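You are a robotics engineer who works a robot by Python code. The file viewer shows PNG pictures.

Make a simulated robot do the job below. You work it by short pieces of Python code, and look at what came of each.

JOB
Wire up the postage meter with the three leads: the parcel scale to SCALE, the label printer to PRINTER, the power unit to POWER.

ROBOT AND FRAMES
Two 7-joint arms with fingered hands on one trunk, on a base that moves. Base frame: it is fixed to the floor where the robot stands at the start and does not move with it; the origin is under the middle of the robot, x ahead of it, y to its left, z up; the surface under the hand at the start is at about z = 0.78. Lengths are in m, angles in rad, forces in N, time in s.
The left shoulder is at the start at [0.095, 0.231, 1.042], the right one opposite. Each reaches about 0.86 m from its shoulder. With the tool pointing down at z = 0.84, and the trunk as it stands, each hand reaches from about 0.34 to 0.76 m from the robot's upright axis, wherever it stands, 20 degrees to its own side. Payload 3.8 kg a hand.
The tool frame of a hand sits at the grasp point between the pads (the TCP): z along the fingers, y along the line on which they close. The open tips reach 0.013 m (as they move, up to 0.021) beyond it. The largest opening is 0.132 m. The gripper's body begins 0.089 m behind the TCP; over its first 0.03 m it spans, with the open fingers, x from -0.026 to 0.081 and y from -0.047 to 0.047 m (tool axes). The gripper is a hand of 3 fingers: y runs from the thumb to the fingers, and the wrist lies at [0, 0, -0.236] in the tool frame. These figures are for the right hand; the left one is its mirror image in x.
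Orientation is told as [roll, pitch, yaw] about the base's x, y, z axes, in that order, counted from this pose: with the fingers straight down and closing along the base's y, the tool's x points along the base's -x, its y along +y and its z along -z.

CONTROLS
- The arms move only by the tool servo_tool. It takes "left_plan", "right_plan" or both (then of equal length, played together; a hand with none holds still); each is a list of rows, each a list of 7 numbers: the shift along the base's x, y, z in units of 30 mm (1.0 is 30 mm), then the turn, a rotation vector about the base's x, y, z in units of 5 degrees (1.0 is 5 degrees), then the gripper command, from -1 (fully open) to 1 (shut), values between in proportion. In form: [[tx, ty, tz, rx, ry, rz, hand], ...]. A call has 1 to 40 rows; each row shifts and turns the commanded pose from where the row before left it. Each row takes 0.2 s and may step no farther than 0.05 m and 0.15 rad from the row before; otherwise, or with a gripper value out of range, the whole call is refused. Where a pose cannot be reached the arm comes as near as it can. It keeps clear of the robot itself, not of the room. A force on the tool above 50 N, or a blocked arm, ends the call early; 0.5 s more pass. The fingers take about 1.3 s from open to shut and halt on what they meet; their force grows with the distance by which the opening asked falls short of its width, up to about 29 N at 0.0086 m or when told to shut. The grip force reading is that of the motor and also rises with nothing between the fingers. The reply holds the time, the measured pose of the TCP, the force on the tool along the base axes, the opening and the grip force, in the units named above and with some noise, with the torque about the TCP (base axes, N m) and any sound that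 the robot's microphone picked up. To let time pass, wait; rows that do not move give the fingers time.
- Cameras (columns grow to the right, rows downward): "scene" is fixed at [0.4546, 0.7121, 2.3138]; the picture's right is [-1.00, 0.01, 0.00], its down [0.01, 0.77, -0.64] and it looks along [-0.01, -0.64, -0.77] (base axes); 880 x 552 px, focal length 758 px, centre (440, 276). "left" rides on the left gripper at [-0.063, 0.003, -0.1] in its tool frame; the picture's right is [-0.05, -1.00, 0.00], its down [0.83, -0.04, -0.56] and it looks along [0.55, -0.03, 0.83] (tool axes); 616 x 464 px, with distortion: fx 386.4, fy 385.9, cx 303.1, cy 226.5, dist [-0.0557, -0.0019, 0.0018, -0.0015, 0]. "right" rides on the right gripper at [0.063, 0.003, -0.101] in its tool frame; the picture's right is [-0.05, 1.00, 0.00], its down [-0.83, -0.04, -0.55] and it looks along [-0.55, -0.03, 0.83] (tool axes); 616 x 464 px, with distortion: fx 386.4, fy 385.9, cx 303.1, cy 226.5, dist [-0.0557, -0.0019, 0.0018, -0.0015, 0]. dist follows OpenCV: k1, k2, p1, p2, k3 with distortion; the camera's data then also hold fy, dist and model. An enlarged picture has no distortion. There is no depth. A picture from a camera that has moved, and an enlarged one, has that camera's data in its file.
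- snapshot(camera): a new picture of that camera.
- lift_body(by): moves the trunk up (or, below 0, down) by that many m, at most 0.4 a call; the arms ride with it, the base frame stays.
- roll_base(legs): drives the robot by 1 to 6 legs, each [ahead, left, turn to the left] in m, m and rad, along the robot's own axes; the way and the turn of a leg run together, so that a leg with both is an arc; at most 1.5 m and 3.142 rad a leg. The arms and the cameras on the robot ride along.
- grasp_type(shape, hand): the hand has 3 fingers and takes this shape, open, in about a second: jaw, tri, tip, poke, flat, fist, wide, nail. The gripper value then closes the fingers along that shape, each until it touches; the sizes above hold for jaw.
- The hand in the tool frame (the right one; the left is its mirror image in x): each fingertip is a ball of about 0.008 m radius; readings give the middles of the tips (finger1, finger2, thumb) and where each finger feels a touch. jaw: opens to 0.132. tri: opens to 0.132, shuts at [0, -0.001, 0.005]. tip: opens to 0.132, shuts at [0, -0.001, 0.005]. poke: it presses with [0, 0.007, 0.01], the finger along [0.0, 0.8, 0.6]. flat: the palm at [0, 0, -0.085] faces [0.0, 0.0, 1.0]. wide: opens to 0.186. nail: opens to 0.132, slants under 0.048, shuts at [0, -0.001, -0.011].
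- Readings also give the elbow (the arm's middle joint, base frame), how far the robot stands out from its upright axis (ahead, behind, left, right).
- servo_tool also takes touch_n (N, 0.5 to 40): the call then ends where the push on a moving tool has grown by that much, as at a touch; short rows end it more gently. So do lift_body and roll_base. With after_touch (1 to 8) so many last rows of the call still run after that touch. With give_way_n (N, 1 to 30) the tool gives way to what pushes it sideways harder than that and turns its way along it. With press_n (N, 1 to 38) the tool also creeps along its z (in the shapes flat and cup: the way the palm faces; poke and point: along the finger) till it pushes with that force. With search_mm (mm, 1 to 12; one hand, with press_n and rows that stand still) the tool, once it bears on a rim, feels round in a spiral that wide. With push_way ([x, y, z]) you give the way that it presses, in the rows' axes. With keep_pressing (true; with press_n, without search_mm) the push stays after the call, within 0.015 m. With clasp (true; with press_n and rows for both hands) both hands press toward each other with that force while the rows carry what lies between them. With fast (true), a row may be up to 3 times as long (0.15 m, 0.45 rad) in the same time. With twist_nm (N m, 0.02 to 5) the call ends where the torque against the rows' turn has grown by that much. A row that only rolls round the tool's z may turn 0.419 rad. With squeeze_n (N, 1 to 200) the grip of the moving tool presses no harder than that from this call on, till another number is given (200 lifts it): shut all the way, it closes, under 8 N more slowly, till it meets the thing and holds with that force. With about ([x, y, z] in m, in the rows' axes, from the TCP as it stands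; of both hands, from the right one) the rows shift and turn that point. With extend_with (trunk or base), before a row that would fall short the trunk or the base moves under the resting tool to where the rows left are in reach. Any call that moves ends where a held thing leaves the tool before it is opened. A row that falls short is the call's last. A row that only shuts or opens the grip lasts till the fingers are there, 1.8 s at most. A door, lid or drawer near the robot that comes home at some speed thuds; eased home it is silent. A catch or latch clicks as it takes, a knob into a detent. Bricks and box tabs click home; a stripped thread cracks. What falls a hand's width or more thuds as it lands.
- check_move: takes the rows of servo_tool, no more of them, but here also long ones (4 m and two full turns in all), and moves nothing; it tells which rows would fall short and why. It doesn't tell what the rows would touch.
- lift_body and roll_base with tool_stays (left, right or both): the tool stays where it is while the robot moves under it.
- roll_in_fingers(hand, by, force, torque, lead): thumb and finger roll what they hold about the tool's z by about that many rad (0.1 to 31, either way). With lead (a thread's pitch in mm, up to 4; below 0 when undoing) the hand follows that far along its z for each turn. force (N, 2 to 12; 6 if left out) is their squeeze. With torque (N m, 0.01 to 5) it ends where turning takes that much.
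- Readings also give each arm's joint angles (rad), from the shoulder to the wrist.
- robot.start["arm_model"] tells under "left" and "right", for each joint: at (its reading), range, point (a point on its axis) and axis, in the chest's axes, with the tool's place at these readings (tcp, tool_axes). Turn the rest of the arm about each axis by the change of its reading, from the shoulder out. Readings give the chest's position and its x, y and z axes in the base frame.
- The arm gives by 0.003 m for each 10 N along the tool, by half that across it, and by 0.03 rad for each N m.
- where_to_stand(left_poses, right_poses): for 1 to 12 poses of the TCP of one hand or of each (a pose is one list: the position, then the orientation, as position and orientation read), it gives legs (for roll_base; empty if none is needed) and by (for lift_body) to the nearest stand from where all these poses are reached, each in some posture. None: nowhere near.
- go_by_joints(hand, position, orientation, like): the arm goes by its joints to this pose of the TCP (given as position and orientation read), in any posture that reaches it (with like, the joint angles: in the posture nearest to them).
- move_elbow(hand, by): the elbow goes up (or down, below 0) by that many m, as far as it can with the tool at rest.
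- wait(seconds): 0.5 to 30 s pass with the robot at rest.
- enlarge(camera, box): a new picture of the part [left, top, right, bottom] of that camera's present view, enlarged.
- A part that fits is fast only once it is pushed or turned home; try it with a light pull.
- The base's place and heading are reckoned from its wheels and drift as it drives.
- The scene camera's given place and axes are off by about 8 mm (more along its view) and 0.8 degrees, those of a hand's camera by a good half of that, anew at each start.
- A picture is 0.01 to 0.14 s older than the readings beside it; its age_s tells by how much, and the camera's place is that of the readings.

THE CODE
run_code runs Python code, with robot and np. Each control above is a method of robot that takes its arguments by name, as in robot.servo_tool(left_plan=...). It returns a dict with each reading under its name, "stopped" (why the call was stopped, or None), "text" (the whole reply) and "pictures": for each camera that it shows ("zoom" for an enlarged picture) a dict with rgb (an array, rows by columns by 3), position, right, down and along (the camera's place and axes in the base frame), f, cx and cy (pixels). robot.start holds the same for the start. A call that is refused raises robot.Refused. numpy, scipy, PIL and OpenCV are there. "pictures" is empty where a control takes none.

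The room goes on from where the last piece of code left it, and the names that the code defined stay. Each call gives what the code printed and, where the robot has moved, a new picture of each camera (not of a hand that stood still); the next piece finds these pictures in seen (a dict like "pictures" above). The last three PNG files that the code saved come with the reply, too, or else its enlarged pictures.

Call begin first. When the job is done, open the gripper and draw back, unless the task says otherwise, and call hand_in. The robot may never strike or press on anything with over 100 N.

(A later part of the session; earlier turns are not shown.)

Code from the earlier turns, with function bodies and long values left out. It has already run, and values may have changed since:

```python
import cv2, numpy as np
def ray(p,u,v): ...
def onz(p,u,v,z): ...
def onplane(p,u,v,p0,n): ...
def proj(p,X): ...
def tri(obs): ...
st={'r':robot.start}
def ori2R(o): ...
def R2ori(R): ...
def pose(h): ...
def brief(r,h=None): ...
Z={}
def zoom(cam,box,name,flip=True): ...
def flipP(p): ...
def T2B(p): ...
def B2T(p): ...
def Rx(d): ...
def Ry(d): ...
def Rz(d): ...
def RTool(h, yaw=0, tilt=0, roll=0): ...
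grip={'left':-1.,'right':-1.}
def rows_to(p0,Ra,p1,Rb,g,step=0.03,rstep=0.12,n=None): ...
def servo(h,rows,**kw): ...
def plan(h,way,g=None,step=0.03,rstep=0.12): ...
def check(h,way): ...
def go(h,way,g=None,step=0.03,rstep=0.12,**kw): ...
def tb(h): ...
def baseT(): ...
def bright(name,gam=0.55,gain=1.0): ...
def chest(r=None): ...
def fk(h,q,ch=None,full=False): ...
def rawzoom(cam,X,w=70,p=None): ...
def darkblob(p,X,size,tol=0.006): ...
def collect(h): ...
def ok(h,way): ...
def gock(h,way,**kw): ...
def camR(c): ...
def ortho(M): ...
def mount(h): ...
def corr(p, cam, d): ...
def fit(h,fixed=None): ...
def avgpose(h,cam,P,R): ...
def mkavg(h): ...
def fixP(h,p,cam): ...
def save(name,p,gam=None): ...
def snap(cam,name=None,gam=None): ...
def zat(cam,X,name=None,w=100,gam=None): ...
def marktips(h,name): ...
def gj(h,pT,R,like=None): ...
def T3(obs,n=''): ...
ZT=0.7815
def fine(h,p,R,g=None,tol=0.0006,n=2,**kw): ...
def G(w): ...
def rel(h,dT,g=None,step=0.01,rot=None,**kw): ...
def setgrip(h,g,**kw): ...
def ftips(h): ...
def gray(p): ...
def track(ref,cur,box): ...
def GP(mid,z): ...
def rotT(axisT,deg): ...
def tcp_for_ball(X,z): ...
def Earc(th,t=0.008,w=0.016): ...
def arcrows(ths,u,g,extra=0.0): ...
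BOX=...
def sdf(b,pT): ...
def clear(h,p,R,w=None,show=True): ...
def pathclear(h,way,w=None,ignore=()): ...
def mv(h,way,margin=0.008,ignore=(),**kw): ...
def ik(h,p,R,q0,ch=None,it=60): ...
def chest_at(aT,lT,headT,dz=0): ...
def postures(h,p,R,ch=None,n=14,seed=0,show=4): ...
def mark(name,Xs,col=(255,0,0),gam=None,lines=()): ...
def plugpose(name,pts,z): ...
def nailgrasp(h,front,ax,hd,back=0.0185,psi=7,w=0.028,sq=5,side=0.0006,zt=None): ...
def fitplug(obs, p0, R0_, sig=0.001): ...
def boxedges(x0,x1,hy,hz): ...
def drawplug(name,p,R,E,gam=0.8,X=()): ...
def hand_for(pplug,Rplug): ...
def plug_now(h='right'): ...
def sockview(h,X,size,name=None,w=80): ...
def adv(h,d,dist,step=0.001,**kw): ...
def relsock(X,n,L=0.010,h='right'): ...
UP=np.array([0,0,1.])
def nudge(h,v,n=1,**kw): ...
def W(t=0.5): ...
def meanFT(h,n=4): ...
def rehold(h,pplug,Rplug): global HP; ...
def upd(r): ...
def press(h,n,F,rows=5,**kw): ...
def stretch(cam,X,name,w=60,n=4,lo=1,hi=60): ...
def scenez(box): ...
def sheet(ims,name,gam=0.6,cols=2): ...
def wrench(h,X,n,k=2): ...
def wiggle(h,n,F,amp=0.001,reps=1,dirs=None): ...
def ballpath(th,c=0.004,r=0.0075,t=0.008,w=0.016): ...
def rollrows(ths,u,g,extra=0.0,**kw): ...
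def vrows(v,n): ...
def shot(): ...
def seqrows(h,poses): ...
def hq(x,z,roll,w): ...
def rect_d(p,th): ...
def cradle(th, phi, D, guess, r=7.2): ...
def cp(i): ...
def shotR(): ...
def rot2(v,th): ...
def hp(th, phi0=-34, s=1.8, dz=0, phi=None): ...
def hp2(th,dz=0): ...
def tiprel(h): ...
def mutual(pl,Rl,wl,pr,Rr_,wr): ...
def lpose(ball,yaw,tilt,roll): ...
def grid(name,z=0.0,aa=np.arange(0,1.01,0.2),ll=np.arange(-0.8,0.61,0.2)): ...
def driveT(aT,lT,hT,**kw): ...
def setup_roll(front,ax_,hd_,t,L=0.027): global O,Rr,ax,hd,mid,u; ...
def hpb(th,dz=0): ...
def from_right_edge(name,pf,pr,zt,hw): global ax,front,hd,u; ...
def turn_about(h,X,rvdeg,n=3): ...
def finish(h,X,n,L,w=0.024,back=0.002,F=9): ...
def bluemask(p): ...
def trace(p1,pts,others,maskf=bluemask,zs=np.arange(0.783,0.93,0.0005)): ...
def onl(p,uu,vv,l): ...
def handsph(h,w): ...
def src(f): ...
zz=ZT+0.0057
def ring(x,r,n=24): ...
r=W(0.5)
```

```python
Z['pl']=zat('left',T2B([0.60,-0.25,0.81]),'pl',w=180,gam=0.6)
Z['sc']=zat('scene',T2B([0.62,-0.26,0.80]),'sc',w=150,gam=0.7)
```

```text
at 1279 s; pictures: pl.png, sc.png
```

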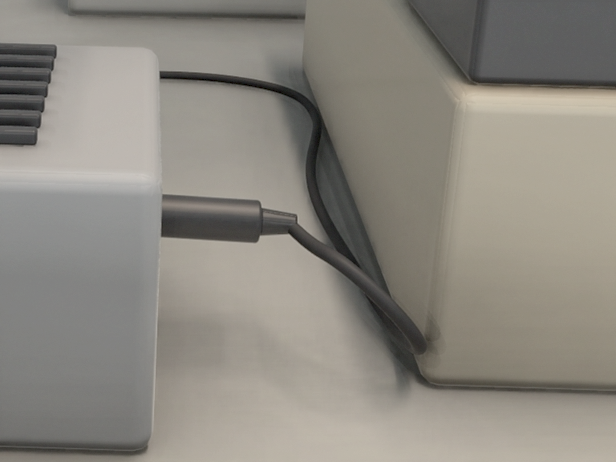

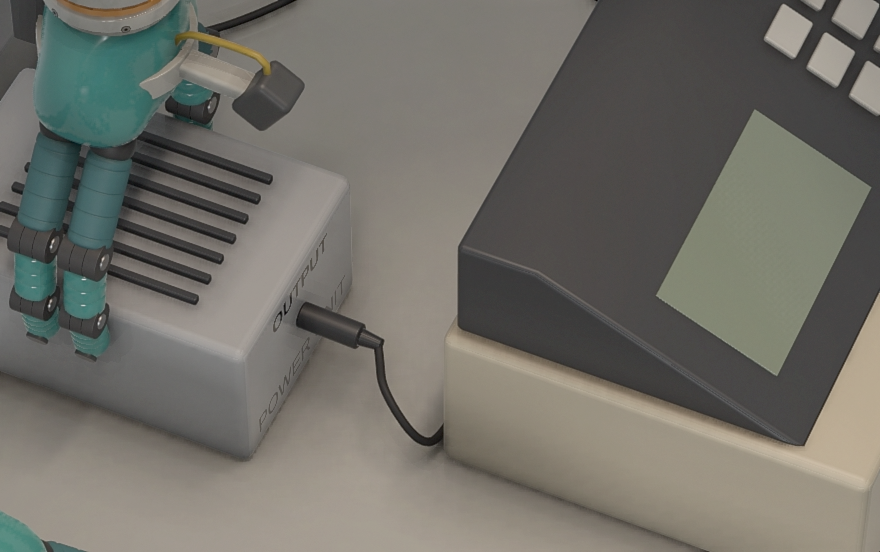

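```python
rel('right',[-0.0215,-0.012,0],step=0.003); tb('right')
for i in range(5):
    r=W(0.5); F=B2T(r['right_mean force']); print(F.round(1))
    if np.linalg.norm(F)<2.0: break
    d=np.clip(F*0.00028,-0.003,0.003)
    rel('right',d,step=0.0015)
tb('right'); ftips('right')
Z['pl']=zat('left',T2B([0.60,-0.25,0.81]),'pl',w=180,gam=0.6)
```

```text
right T-pos [ 0.7074 -0.2436  0.8455] yaw -1.0 tilt 0.4 roll 0.0 F(T) [ 6.6  2.9 -7.2] Tq [ 0.02 -0.04 -0.05] w 0.1046 ff 27.1 q [2.009, 1.234, -1.286, 1.477, -1.45, 1.606, 2.443] elT [ 0.49 -0.45  1.07] stop None
[ 6.3  2.9 -8.3]
[ 3.   1.8 -2. ]
[ 2.2  1.5 -0.4]
[0.7 0.8 1.7]
[-0.1  0.5  1. ]
right T-pos [ 0.7085 -0.2438  0.8434] yaw -1.0 tilt 0.1 roll 0.1 F(T) [0.3 0.5 0.8] Tq [ 0.12 -0.01 -0.05] w 0.1044 ff 27.4 q [2.009, 1.227, -1.286, 1.463, -1.449, 1.609, 2.438] elT [ 0.49 -0.45  1.06] stop None
[[0.0124, 0.0608, 0.0061], [-0.0121, 0.0613, 0.0061], [0.0003, -0.0601, 0.0042]] ['right_touch: [[0.012, 0.056, 0.0055], [-0.0127, 0.056, 0.0062], [0.0002, -0.0542, 0.0018]]']
at 1285 s; pictures: scene, right, pl.png
```

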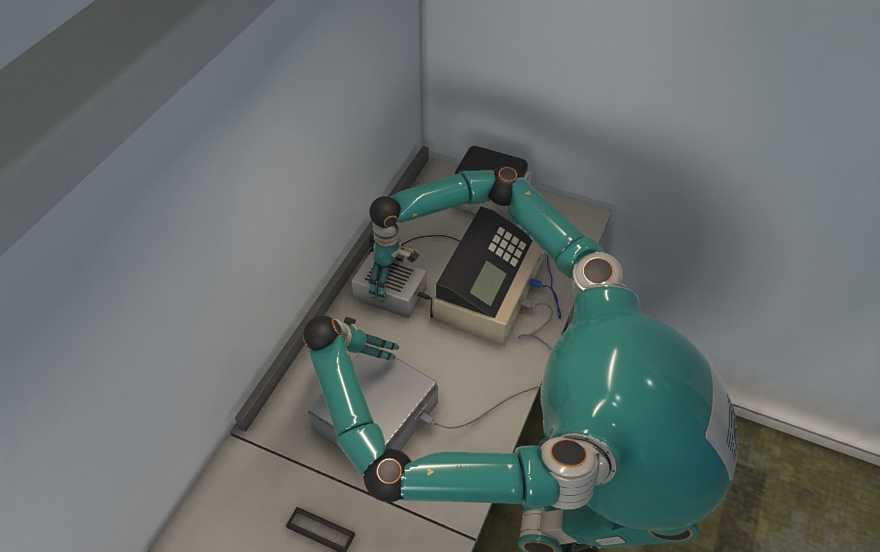

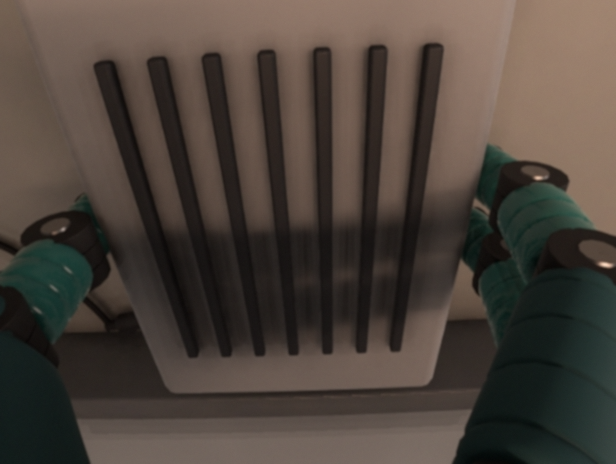

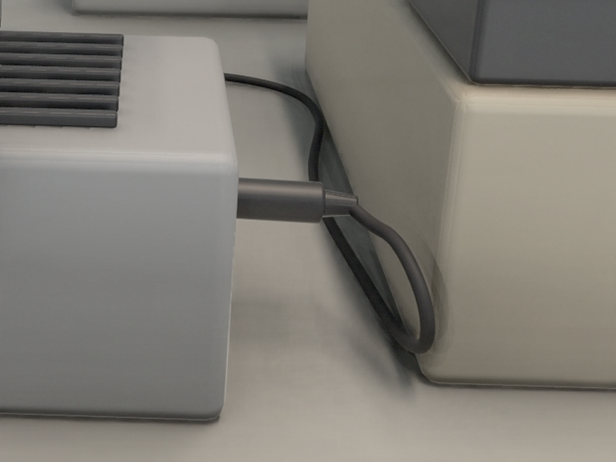

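```python
setgrip('right',-1); W(0.5); tb('right')
rel('right',[0,0,0.03],step=0.005,touch_n=4); rel('right',[0,0,0.05],step=0.015); tb('right')
BOX['power']=(0.709,-0.2425,-1.0,0.080,0.0535,0.78,0.856)
mv('right',[(T2B([0.70,-0.37,0.97]),RTool('right',0,0))],step=0.02)
Z['r']=snap('right','r',0.8)
mv('right',[(T2B([0.64,-0.37,1.02]),RTool('right',0,-22))],step=0.02)
Z['r2']=snap('right','r2',0.8)
```

```text
right T-pos [ 0.7084 -0.2439  0.8434] yaw -0.9 tilt 0.1 roll -0.1 F(T) [-0.7 -0.2 -0.6] Tq [-0.01  0.   -0.01] w 0.132 ff 0.1 q [2.009, 1.225, -1.286, 1.463, -1.45, 1.613, 2.438] elT [ 0.49 -0.44  1.06] stop None
right T-pos [ 0.7058 -0.2445  0.9244] yaw -0.9 tilt 0.1 roll -0.1 F(T) [0.5 1.1 0.3] Tq [ 0.02 -0.01  0.01] w 0.132 ff 0.1 q [2.129, 1.216, -1.251, 1.386, -1.401, 1.761, 2.412] elT [ 0.49 -0.44  1.1 ] stop None
right path [(0.0579, 'power', 'tip'), (0.0984, 'meter3', 'cam'), (0.1005, 'back', 'wrist')]
right T-pos [ 0.7009 -0.3683  0.9685] yaw 0.1 tilt 0.1 roll 0.1 F(T) [-0.7  0.1 -0.5] Tq [ 0.01 -0.02 -0.03] w 0.132 ff 0.1 q [2.136, 1.433, -1.206, 1.314, -1.403, 1.869, 2.124] elT [ 0.44 -0.49  1.11] stop None
right path [(0.0776, 'back', 'wrist'), (0.0946, 'meter3', 'tip'), (0.0996, 'power', 'tip')]
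right T-pos [ 0.6393 -0.3716  1.0225] yaw 0.2 tilt -22.1 roll 0.0 F(T) [-0.7  0.   0.3] Tq [ 0.01  0.02 -0.03] w 0.132 ff 0.0 q [2.723, 1.274, -2.169, 1.052, -0.862, 2.014, 1.922] elT [ 0.44 -0.44  1.2 ] stop None
at 1293 s; pictures: scene, right, r.png, r2.png
```

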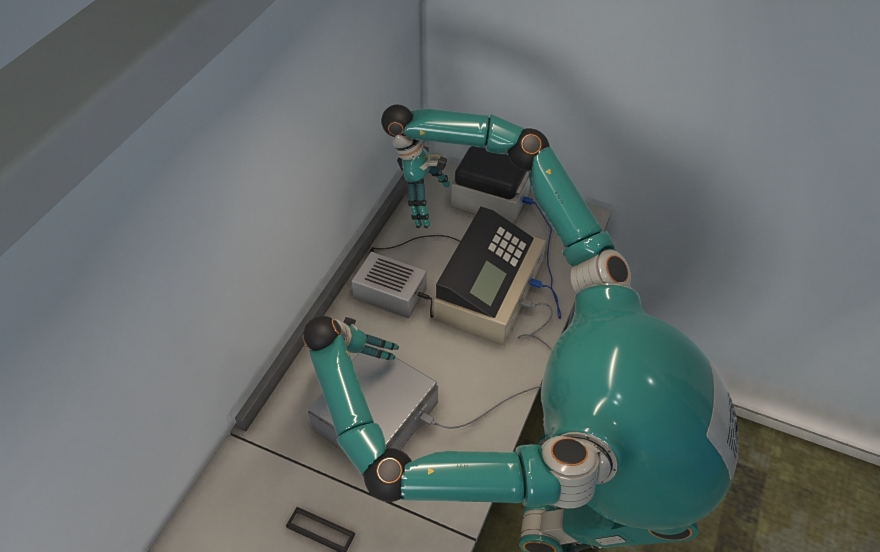

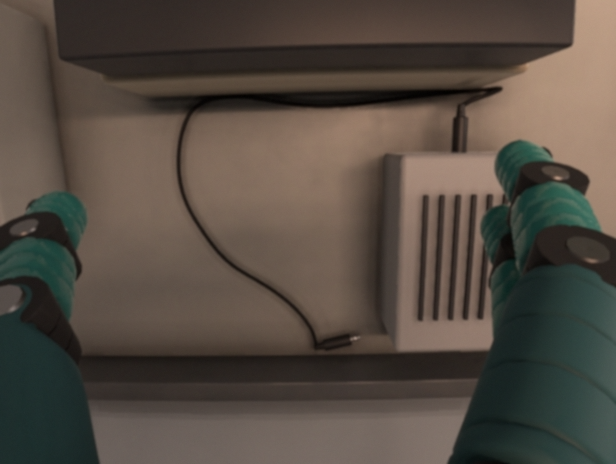

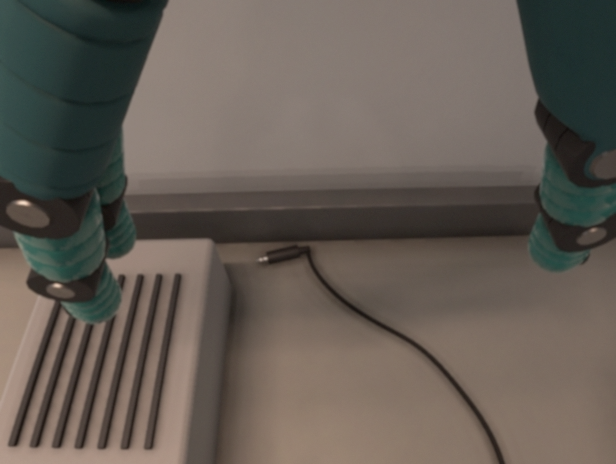

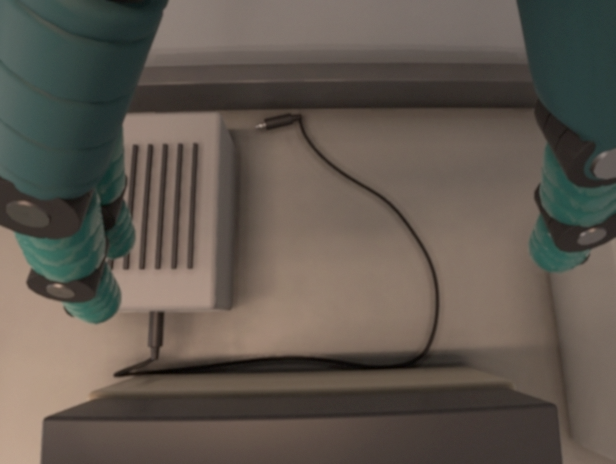

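```python
zc=ZT+0.002
pts=[(300,119),(304,137),(322,158),(350,178),(380,196),(403,219),(424,251),(436,285),(437,315),(430,345),(415,361),(395,366),(360,365),(320,359),(285,357),(250,360),(200,367),(150,372),(116,374)]
C=np.array([B2T(onz(Z['r2'],u,v,zc)) for u,v in pts]); print(C[:,:2].round(3))
L1=np.sum(np.linalg.norm(np.diff(C,axis=0),axis=1)); 
bx=B2T(onz(Z['r2'],156,359,0.820)); print('boot X',bx, 'len',L1,'+',np.linalg.norm(bx-C[-1]))
for n_,uv in dict(tipY=(257,126),frontY=(265,125),rearY=(291,119),bootY=(301,118)).items(): print(n_,B2T(onz(Z['r2'],*uv,zz)))
for n_,uv in dict(tipY=(257,261),frontY=(267,259),rearY=(297,252),bootY=(309,250)).items(): print(n_,B2T(onz(Z['r'],*uv,zz)))
print('rail',B2T(onz(Z['r2'],300,109,ZT)),B2T(onz(Z['r'],300,241,ZT)))
print('meter back right',B2T(onz(Z['r2'],465,367,ZT)),B2T(onz(Z['r2'],512,388,0.866)),B2T(onz(Z['r2'],556,406,0.93)))
print('printer',B2T(onz(Z['r2'],552,280,ZT)),B2T(onz(Z['r2'],568,430,ZT)))
```

```text
[[ 0.815 -0.366]
 [ 0.795 -0.369]
 [ 0.772 -0.386]
 [ 0.75  -0.413]
 [ 0.731 -0.441]
 [ 0.707 -0.461]
 [ 0.675 -0.478]
 [ 0.643 -0.486]
 [ 0.616 -0.485]
 [ 0.589 -0.475]
 [ 0.576 -0.461]
 [ 0.573 -0.442]
 [ 0.575 -0.411]
 [ 0.582 -0.376]
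 [ 0.585 -0.345]
 [ 0.583 -0.314]
 [ 0.579 -0.269]
 [ 0.576 -0.225]
 [ 0.575 -0.194]]
boot X [ 0.5902 -0.2433  0.82  ] len 0.5612294986123766 + 0.06317413432352137
tipY [ 0.8066 -0.3229  0.7872]
frontY [ 0.8074 -0.3309  0.7872]
rearY [ 0.8132 -0.3569  0.7872]
bootY [ 0.814  -0.3669  0.7872]
tipY [ 0.8062 -0.3207  0.7872]
frontY [ 0.8078 -0.3292  0.7872]
rearY [ 0.8136 -0.3548  0.7872]
bootY [ 0.8152 -0.3652  0.7872]
rail [ 0.8273 -0.3663  0.7815] [ 0.8286 -0.3578  0.7815]
meter back right [ 0.5678 -0.5065  0.7815] [ 0.5638 -0.5041  0.866 ] [ 0.5657 -0.494   0.93  ]
printer [ 0.6425 -0.6013  0.7815] [ 0.5061 -0.5968  0.7815]
at 1293 s; pictures: none, as the robot has not moved
```

```python
setgrip('right',G(0.03),squeeze_n=8)
mv('right',[(T2B([0.71,-0.39,0.95]),RTool('right',10,0)),(T2B([0.75,-0.405,0.86]),RTool('right',52,0))],step=0.02)
r=st['r']
if r['right_joint angles'][2]<-1.6:
    gj('right',[0.75,-0.405,0.86],RTool('right',52,0),like=[1.9,1.4,-1.25,1.3,-1.43,1.6,1.1])
Z['r']=snap('right','r',0.8)
```

```text
right path [(0.0559, 'back', 'prox'), (0.0581, 'rail', 'mid'), (0.0655, 'power', 'mid')]
right T-pos [ 0.7506 -0.4042  0.8601] yaw 51.9 tilt 0.1 roll 0.5 F(T) [-0.6  0.2 -0.1] Tq [-0.04 -0.01  0.03] w 0.0285 ff 0.0 q [2.347, 1.335, -1.984, 1.1, -1.103, 1.422, 0.958] elT [ 0.46 -0.46  1.13] stop None
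right T-pos [ 0.7503 -0.405   0.8588] yaw 52.3 tilt 0.1 roll 0.3 F(T) [0.2 0.2 0.3] Tq [ 0.    0.01 -0.03] w 0.0285 ff 0.0 q [2.014, 1.365, -1.386, 1.112, -1.396, 1.607, 1.014] elT [ 0.46 -0.48  1.08] stop None
at 1300 s; pictures: scene, right, r.png
```

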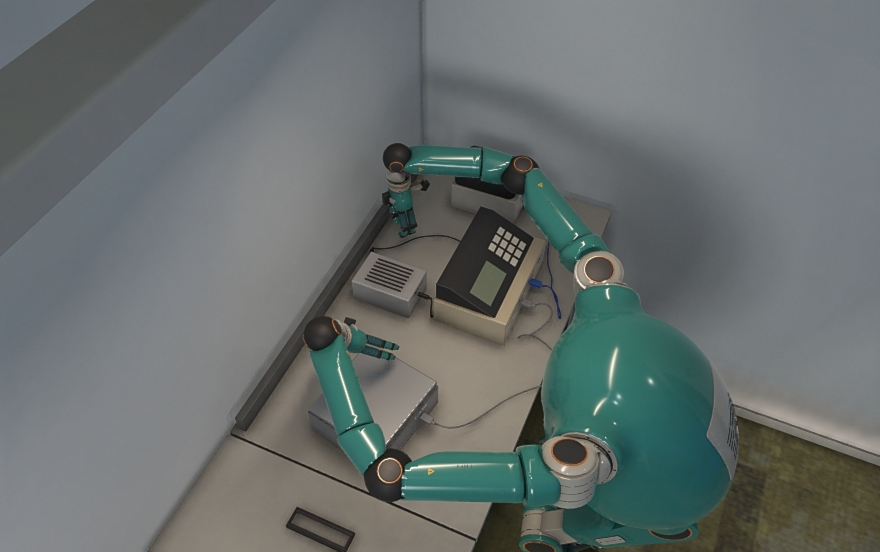

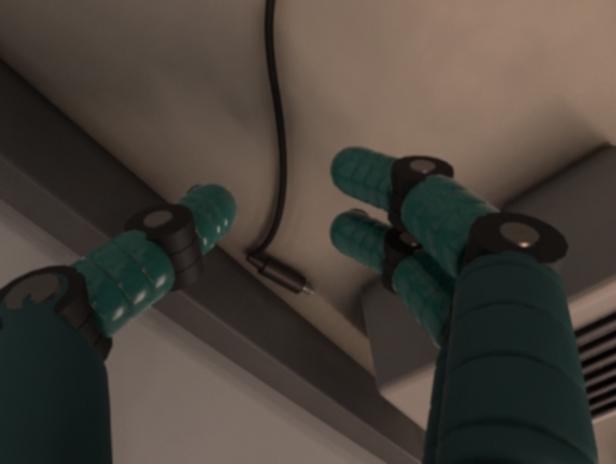

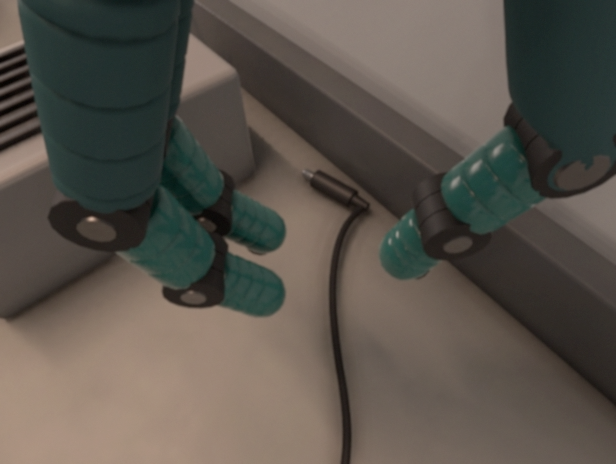

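```python
C=np.array([B2T(onz(Z['r'],u,v,zc)) for u,v in [(346,226),(336,260),(333,295),(336,340),(343,385)]]); print(C.round(4))
pc=(C[2]+C[2])/2; d=C[1]-C[3]; yw=np.degrees(np.arctan2(d[1],d[0])); print(pc,yw)
Rg=RTool('right',yw,0)
mv('right',[(T2B([pc[0],pc[1],ZT+0.028]),Rg)],step=0.012,margin=0.005)
clear('right',T2B([pc[0],pc[1],ZT+0.013]),Rg)
rel('right',[0,0,-0.02],step=0.001,touch_n=2); tb('right'); ftips('right')
servo('right',[[0,0,0,0,0,0,grip['right']]]*3,press_n=2.5); 
servo('right',[[0,0,0,0,0,0,1]]*4,press_n=2.5,squeeze_n=8); tb('right'); ftips('right')
Z['p']=zat('right',pose('right')[0],'p',w=300,gam=0.7)
```

```text
[[ 0.8001 -0.3654  0.7835]
 [ 0.7809 -0.3781  0.7835]
 [ 0.7659 -0.3921  0.7835]
 [ 0.7514 -0.4102  0.7835]
 [ 0.7398 -0.4274  0.7835]]
[ 0.7659 -0.3921  0.7835] 47.4381997153559
right path [(0.015, 'table', 'tip'), (0.0197, 'rail', 'mid'), (0.0401, 'back', 'wrist')]
right T-pos [ 0.7659 -0.3926  0.8103] yaw 47.2 tilt -0.4 roll -0.3 F(T) [ 0.3 -0.4  0.2] Tq [ 0.03  0.   -0.02] w 0.0285 ff 0.1 q [1.946, 1.285, -1.403, 1.052, -1.419, 1.52, 1.105] elT [ 0.48 -0.47  1.06] stop None
right clear [(-0.0, 'table', 'tip'), (0.0148, 'rail', 'prox'), (0.0401, 'back', 'wrist')]
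STOPPED stopped in row 18 (right hand): the force on the tool changed by as much as was asked; the commanded pose now lies on the row's line, as far along as the tool got
right T-pos [ 0.7659 -0.3925  0.7948] yaw 47.3 tilt -0.3 roll -0.3 F(T) [0.3 0.3 0.9] Tq [ 0.03 -0.02  0.03] w 0.0292 ff 0.1 q [1.916, 1.278, -1.403, 1.056, -1.422, 1.489, 1.107] elT [ 0.48 -0.47  1.05] stop stopped in row 18 (right hand): the force on the tool changed by as much as was asked; the commanded pose now lies on the row's line, as far along as the tool got
[[0.0116, 0.0225, 0.0052], [-0.0117, 0.023, 0.0056], [-0.0006, -0.0236, 0.0044]] []
right T-pos [ 0.7661 -0.3925  0.7951] yaw 47.0 tilt -0.3 roll -0.5 F(T) [ 0.4 -1.2  3.5] Tq [-0.06 -0.05  0.  ] w 0.0003 ff 0.1 q [1.916, 1.279, -1.401, 1.059, -1.424, 1.487, 1.108] elT [ 0.48 -0.47  1.05] stop None
[[0.0126, 0.008, 0.0054], [-0.0121, 0.0087, 0.0058], [0.0, -0.0073, 0.0057]] ['right_touch: [-, -, [-0.0027, -0.0088, 0.0149]]']
at 1308 s; pictures: scene, right, p.png
```

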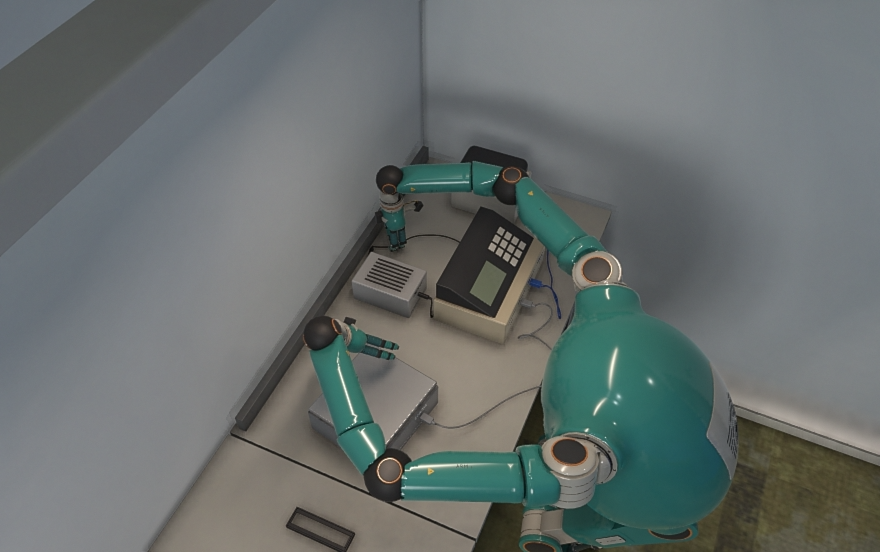

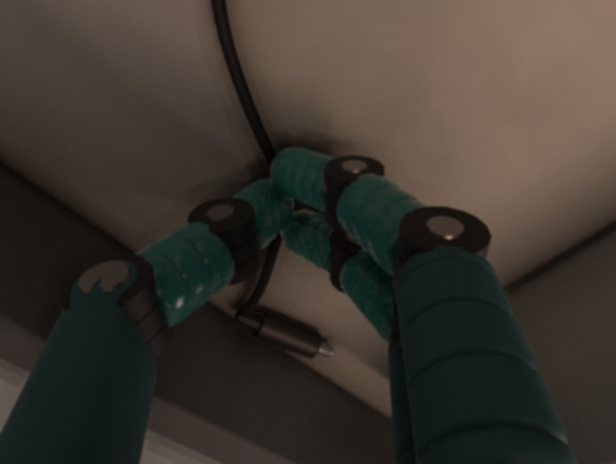

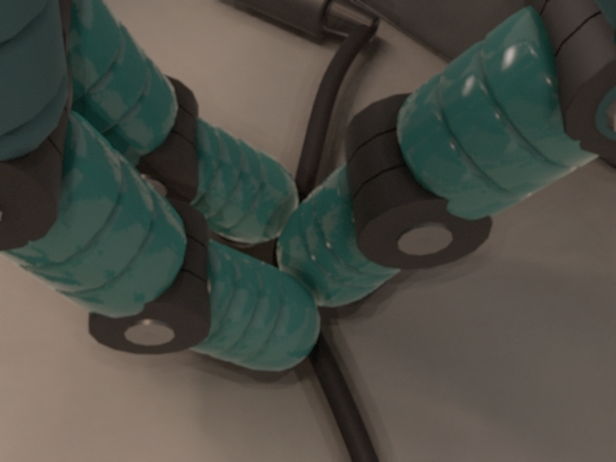

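```python
def dragT(dT,F=2.5,step=0.003,rot=0):
    d=T2B(dT); n=int(np.ceil(max(np.linalg.norm(d)/step,abs(rot)/2.5)))
    return servo('right',[list(d/n/0.03)+[0,0,rot/n/5,grip['right']]]*n,press_n=F)
Yb=T2B([0.815,-0.366,zz])
dragT([-0.016,-0.014,0]); tb('right'); ftips('right')
Z['r']=snap('right','r',0.7); mark('r',[Yb],gam=0.7)
```

```text
right T-pos [ 0.7501 -0.4069  0.7935] yaw 47.2 tilt 0.1 roll -0.2 F(T) [1.3 0.4 2.7] Tq [-0.   -0.04  0.01] w 0.0003 ff 7.9 q [1.892, 1.353, -1.393, 1.148, -1.412, 1.471, 1.119] elT [ 0.46 -0.49  1.05] stop None
[[0.0124, 0.0017, 0.0053], [-0.0121, 0.0042, 0.0047], [-0.0005, -0.0007, 0.0037]] ['right_touch: [-, [-0.0096, 0.0037, 0.0132], -]']
at 1311 s; pictures: scene, right, r.png
```

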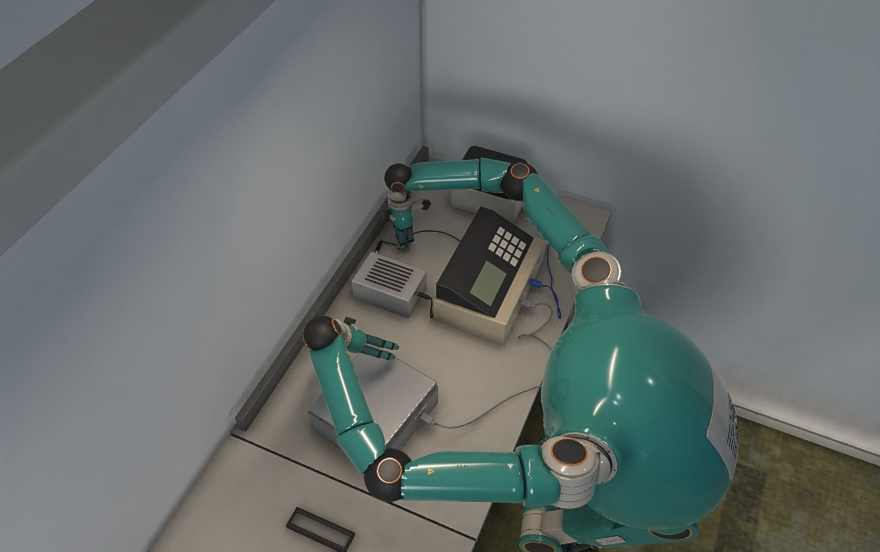

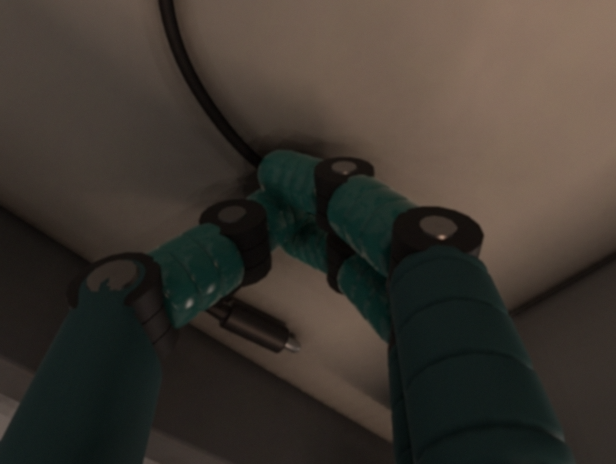

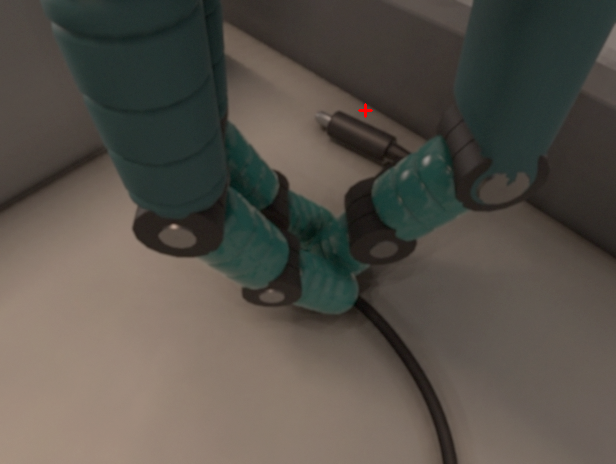

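```python
dragT([-0.05,-0.025,0],F=2.0); tb('right'); ftips('right')
Z['r']=snap('right','r',0.7)
Z['sc']=zat('scene',T2B([0.70,-0.42,0.79]),'sc',w=200,gam=0.8)
```

```text
right T-pos [ 0.7003 -0.431   0.7952] yaw 47.1 tilt 0.1 roll -0.2 F(T) [-0.1  0.2  2. ] Tq [-0.03 -0.08  0.02] w 0.0003 ff 8.4 q [1.838, 1.539, -1.379, 1.407, -1.398, 1.429, 1.185] elT [ 0.42 -0.53  1.07] stop None
[[0.0116, -0.0003, 0.0044], [-0.0121, 0.0042, 0.0047], [-0.0005, -0.0007, 0.0037]] ['right_touch: [-, [-0.0102, 0.0029, 0.0133], -]']
at 1315 s; pictures: scene, right, r.png, sc.png
```

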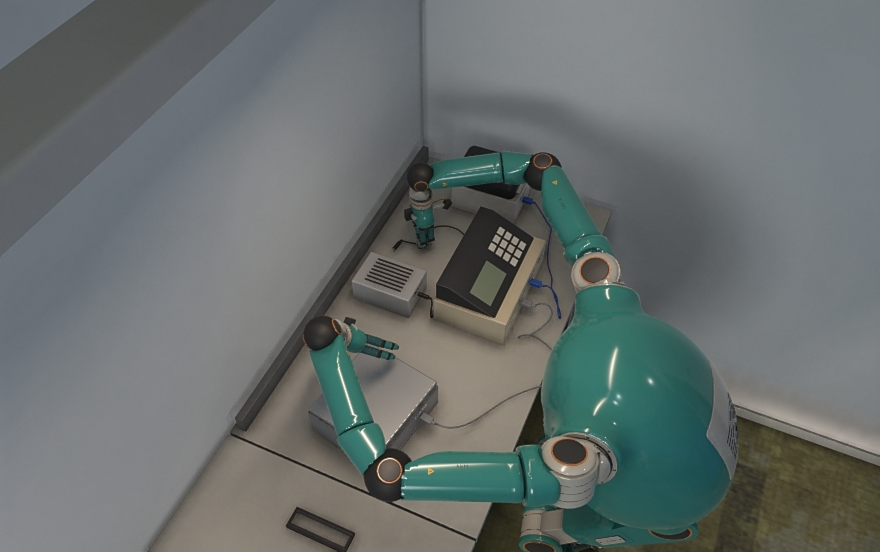

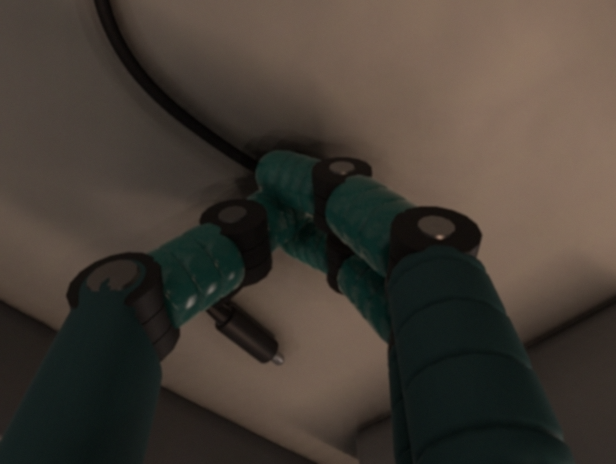

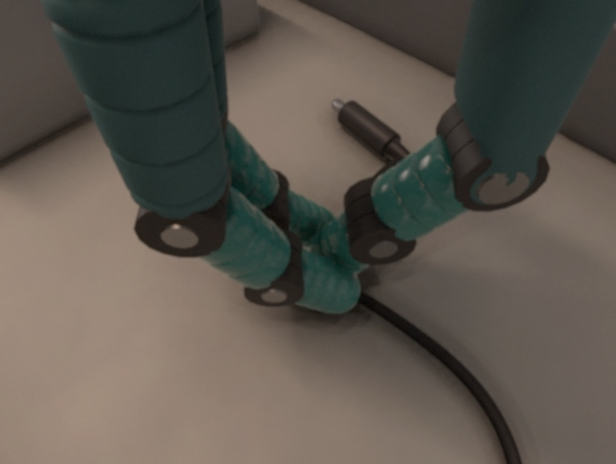

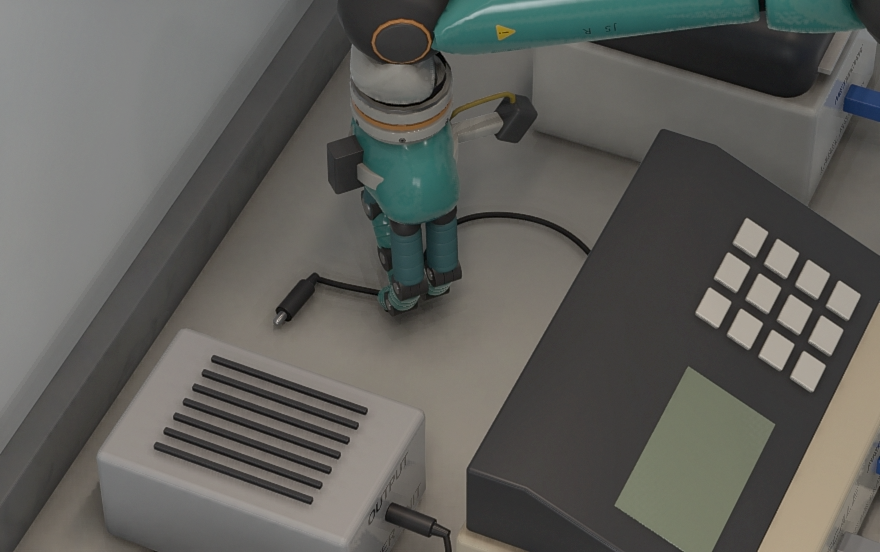

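```python
clear('right',T2B([0.695,-0.47,0.795]),RTool('right',100,0))
dragT([-0.005,-0.038,0],F=2.0,rot=52); tb('right'); ftips('right')
Z['r']=snap('right','r',0.7)
Z['sc']=zat('scene',T2B([0.70,-0.42,0.79]),'sc',w=200,gam=0.8)
```

```text
right clear [(0.0005, 'table', 'tip'), (0.0459, 'printer', 'cam'), (0.0483, 'printer2', 'cam')]
right T-pos [ 0.6949 -0.4693  0.7938] yaw 99.2 tilt -0.1 roll -0.6 F(T) [-0.3  0.5  2.4] Tq [-0.01 -0.02 -0.02] w 0.0003 ff 8.1 q [1.761, 1.595, -1.318, 1.377, -1.393, 1.426, 0.187] elT [ 0.4  -0.54  1.06] stop None
[[0.0116, -0.0003, 0.0044], [-0.0121, 0.0042, 0.0047], [-0.0005, -0.0007, 0.0037]] ['right_touch: [-, [-0.0105, 0.0029, 0.0139], -]']
at 1320 s; pictures: scene, right, r.png, sc.png
```

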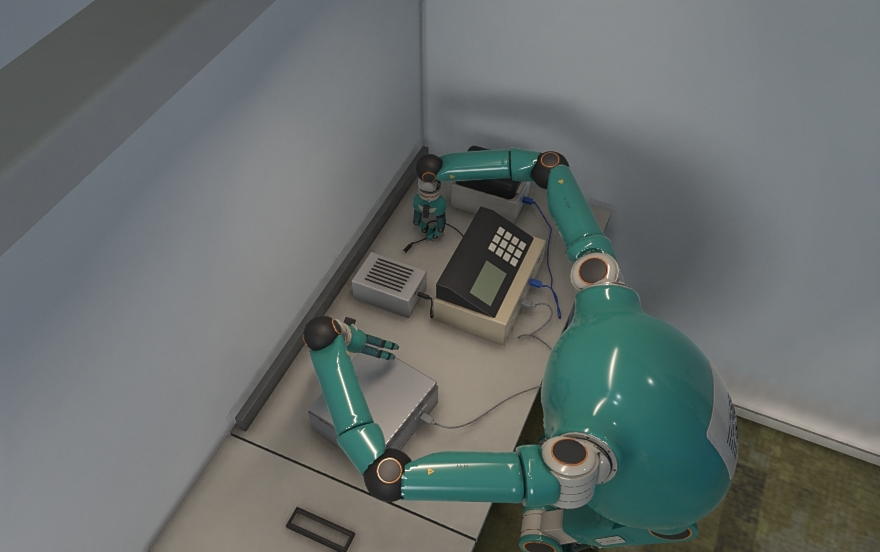

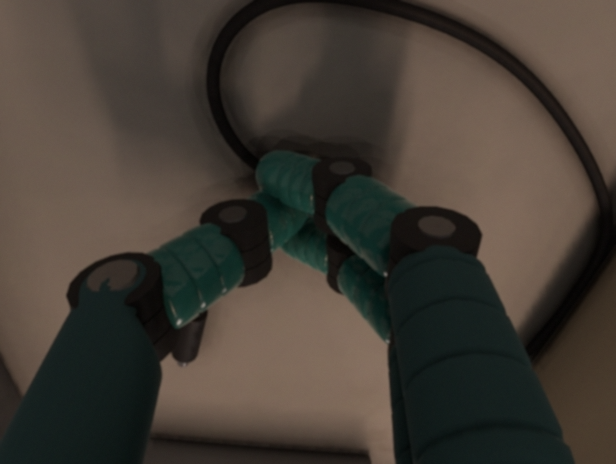

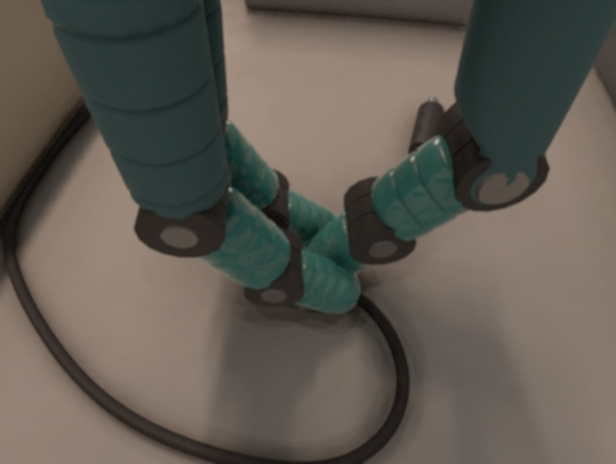

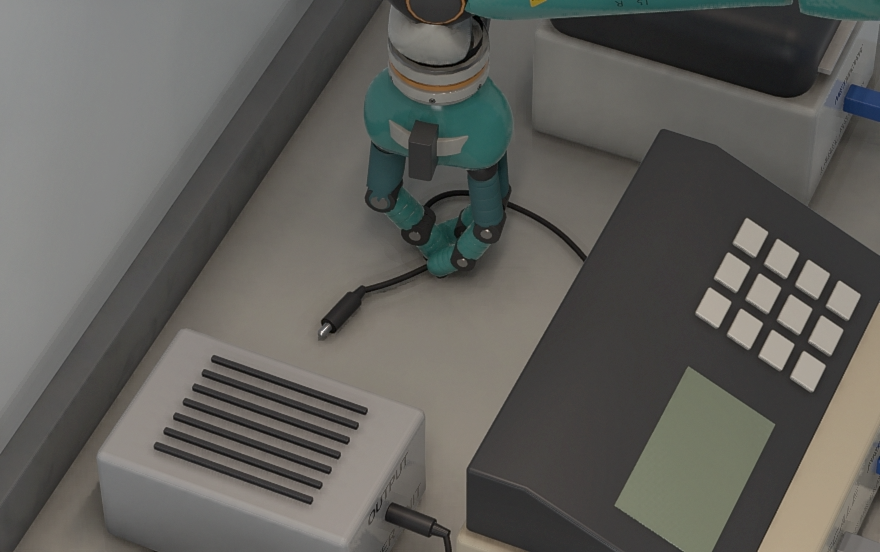

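```python
dragT([-0.02,0.0,0],F=2.0); 
servo('right',[[0,0,0,0,0,0,G(w_)] for w_ in np.linspace(0.001,0.02,8)]); W(0.5); tb('right'); ftips('right')
nudge('right',UP*0.004,n=2); setgrip('right',G(0.04)); nudge('right',UP*0.02,n=5); 
mv('right',[(T2B([0.71,-0.44,0.87]),RTool('right',90,0))],step=0.015)
upd(robot.grasp_type(shape='nail',hand='right')); grip['right']=-1
setgrip('right',G(0.06),squeeze_n=10)
Z['r']=snap('right','r',0.7)
```

```text
right T-pos [ 0.6726 -0.4683  0.7946] yaw 99.1 tilt -0.1 roll -0.6 F(T) [-1.1 -0.6  3.8] Tq [ 0.01 -0.06 -0.02] w 0.021 ff 0.2 q [1.74, 1.662, -1.312, 1.485, -1.386, 1.403, 0.229] elT [ 0.39 -0.55  1.07] stop None
[[0.0125, 0.0185, 0.0048], [-0.0115, 0.0176, 0.0046], [0.0004, -0.0204, 0.004]] []
right path [(0.0227, 'table', 'tip'), (0.0389, 'meter', 'prox'), (0.0409, 'meter2', 'prox')]
right T-pos [ 0.7101 -0.4405  0.8718] yaw 90.1 tilt -0.1 roll 0.3 F(T) [0.1 0.2 0. ] Tq [-0.02  0.02  0.  ] w 0.0396 ff 0.1 q [1.908, 1.525, -1.241, 1.292, -1.419, 1.653, 0.375] elT [ 0.43 -0.52  1.08] stop None
at 1334 s; pictures: scene, right, r.png
```

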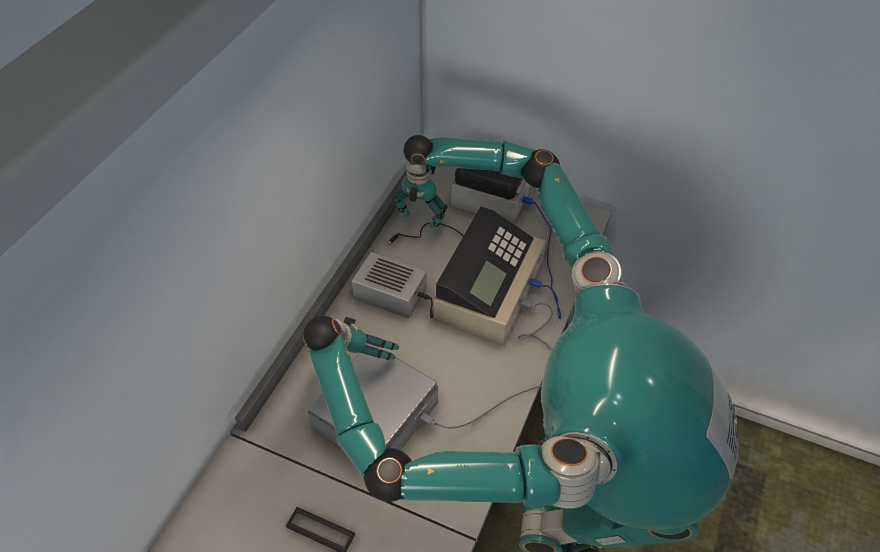

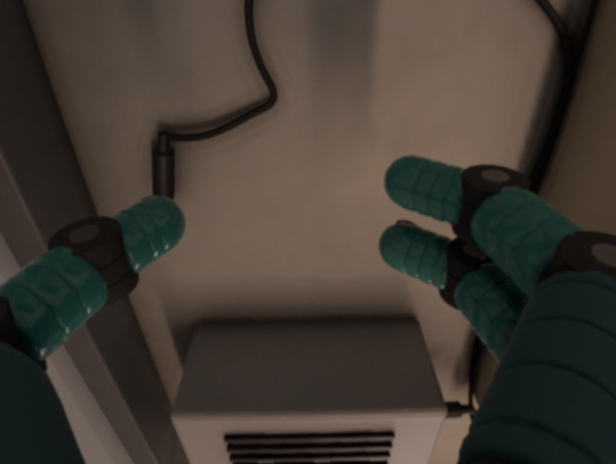

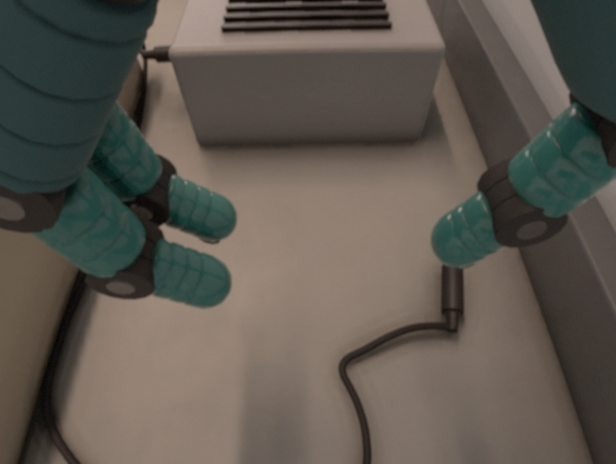

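```python
upd(robot.grasp_type(shape='jaw',hand='right')); grip['right']=-1
setgrip('right',G(0.04),squeeze_n=6)
mv('right',[(T2B([0.765,-0.425,0.86]),RTool('right',80,0))],step=0.015)
Z['r']=snap('right','r',0.7)
Z['p']=zat('right',T2B([0.778,-0.41,zz]),'p',w=260,gam=0.7)
```

```text
right path [(0.0292, 'back', 'prox'), (0.0408, 'rail', 'tip'), (0.0655, 'table', 'tip')]
right T-pos [ 0.7657 -0.4245  0.864 ] yaw 80.2 tilt 0.1 roll 0.0 F(T) [-0.1  0.2  0.1] Tq [-0.05 -0.02 -0.03] w 0.0384 ff 0.1 q [1.958, 1.309, -1.255, 0.958, -1.485, 1.669, 0.431] elT [ 0.47 -0.47  1.07] stop None
at 1338 s; pictures: scene, right, r.png, p.png
```

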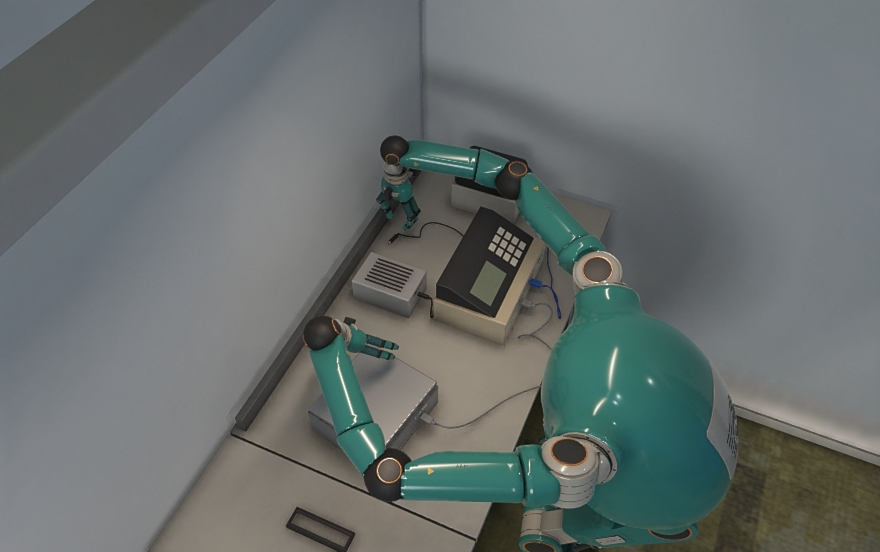

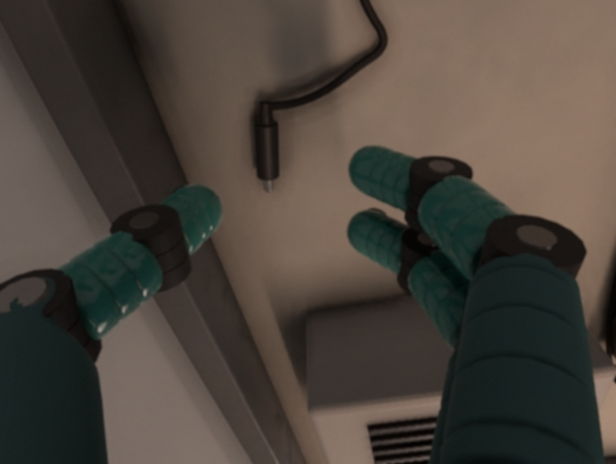

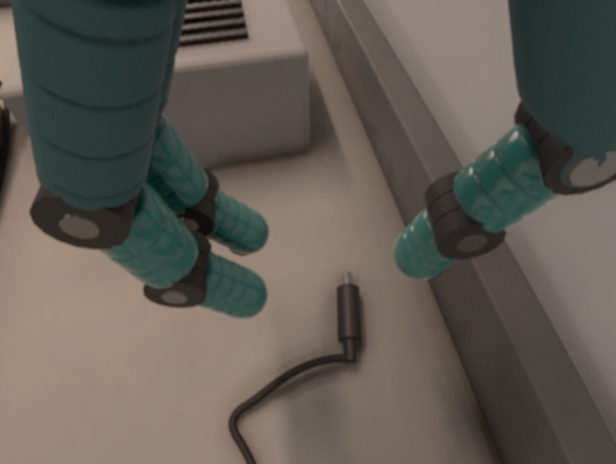

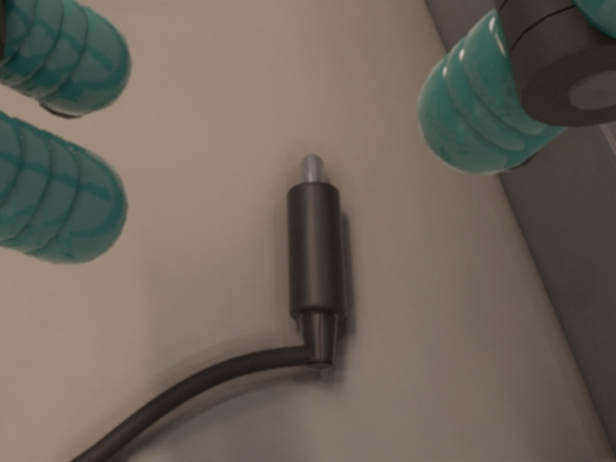

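```python
front,ax,hd=plugpose('p',[(290,314),(345,312),(287,194),(339,193)],zz)
Rg=RTool('right',hd,0); pg=front-ax*0.0138
setgrip('right',G(0.021))
clear('right',GP(pg,ZT+0.0135),Rg,w=0.021)
mv('right',[(GP(pg,ZT+0.05),Rg),(GP(pg,ZT+0.026),Rg)],step=0.008,margin=0.002,touch_n=3)
rel('right',[0,0,-0.016],step=0.001,touch_n=2); tb('right'); ftips('right')
Z['p']=zat('right',pg,'p',w=330,gam=0.7)
```

```text
front [ 0.7815 -0.4027  0.7872] hd 76.2 len 0.0269 w 0.0112 0.0115
right clear [(-0.0038, 'rail', 'mid'), (0.0005, 'table', 'tip'), (0.0196, 'back', 'prox')]
right path [(0.0012, 'rail', 'mid'), (0.013, 'table', 'tip'), (0.0196, 'back', 'prox')]
Traceback (most recent call last):
  File "code250", line 5, in <module>
    mv('right',[(GP(pg,ZT+0.05),Rg),(GP(pg,ZT+0.026),Rg)],step=0.008,margin=0.002,touch_n=3)
    ~~^^^^^^^^^^^^^^^^^^^^^^^^^^^^^^^^^^^^^^^^^^^^^^^^^^^^^^^^^^^^^^^^^^^^^^^^^^^^^^^^^^^^^^
  File "code38", line 43, in mv
    if wz[0][0]<margin: raise RuntimeError('too close')
                        ^^^^^^^^^^^^^^^^^^^^^^^^^^^^^^^
RuntimeError: too close
at 1339 s; pictures: scene, right
```

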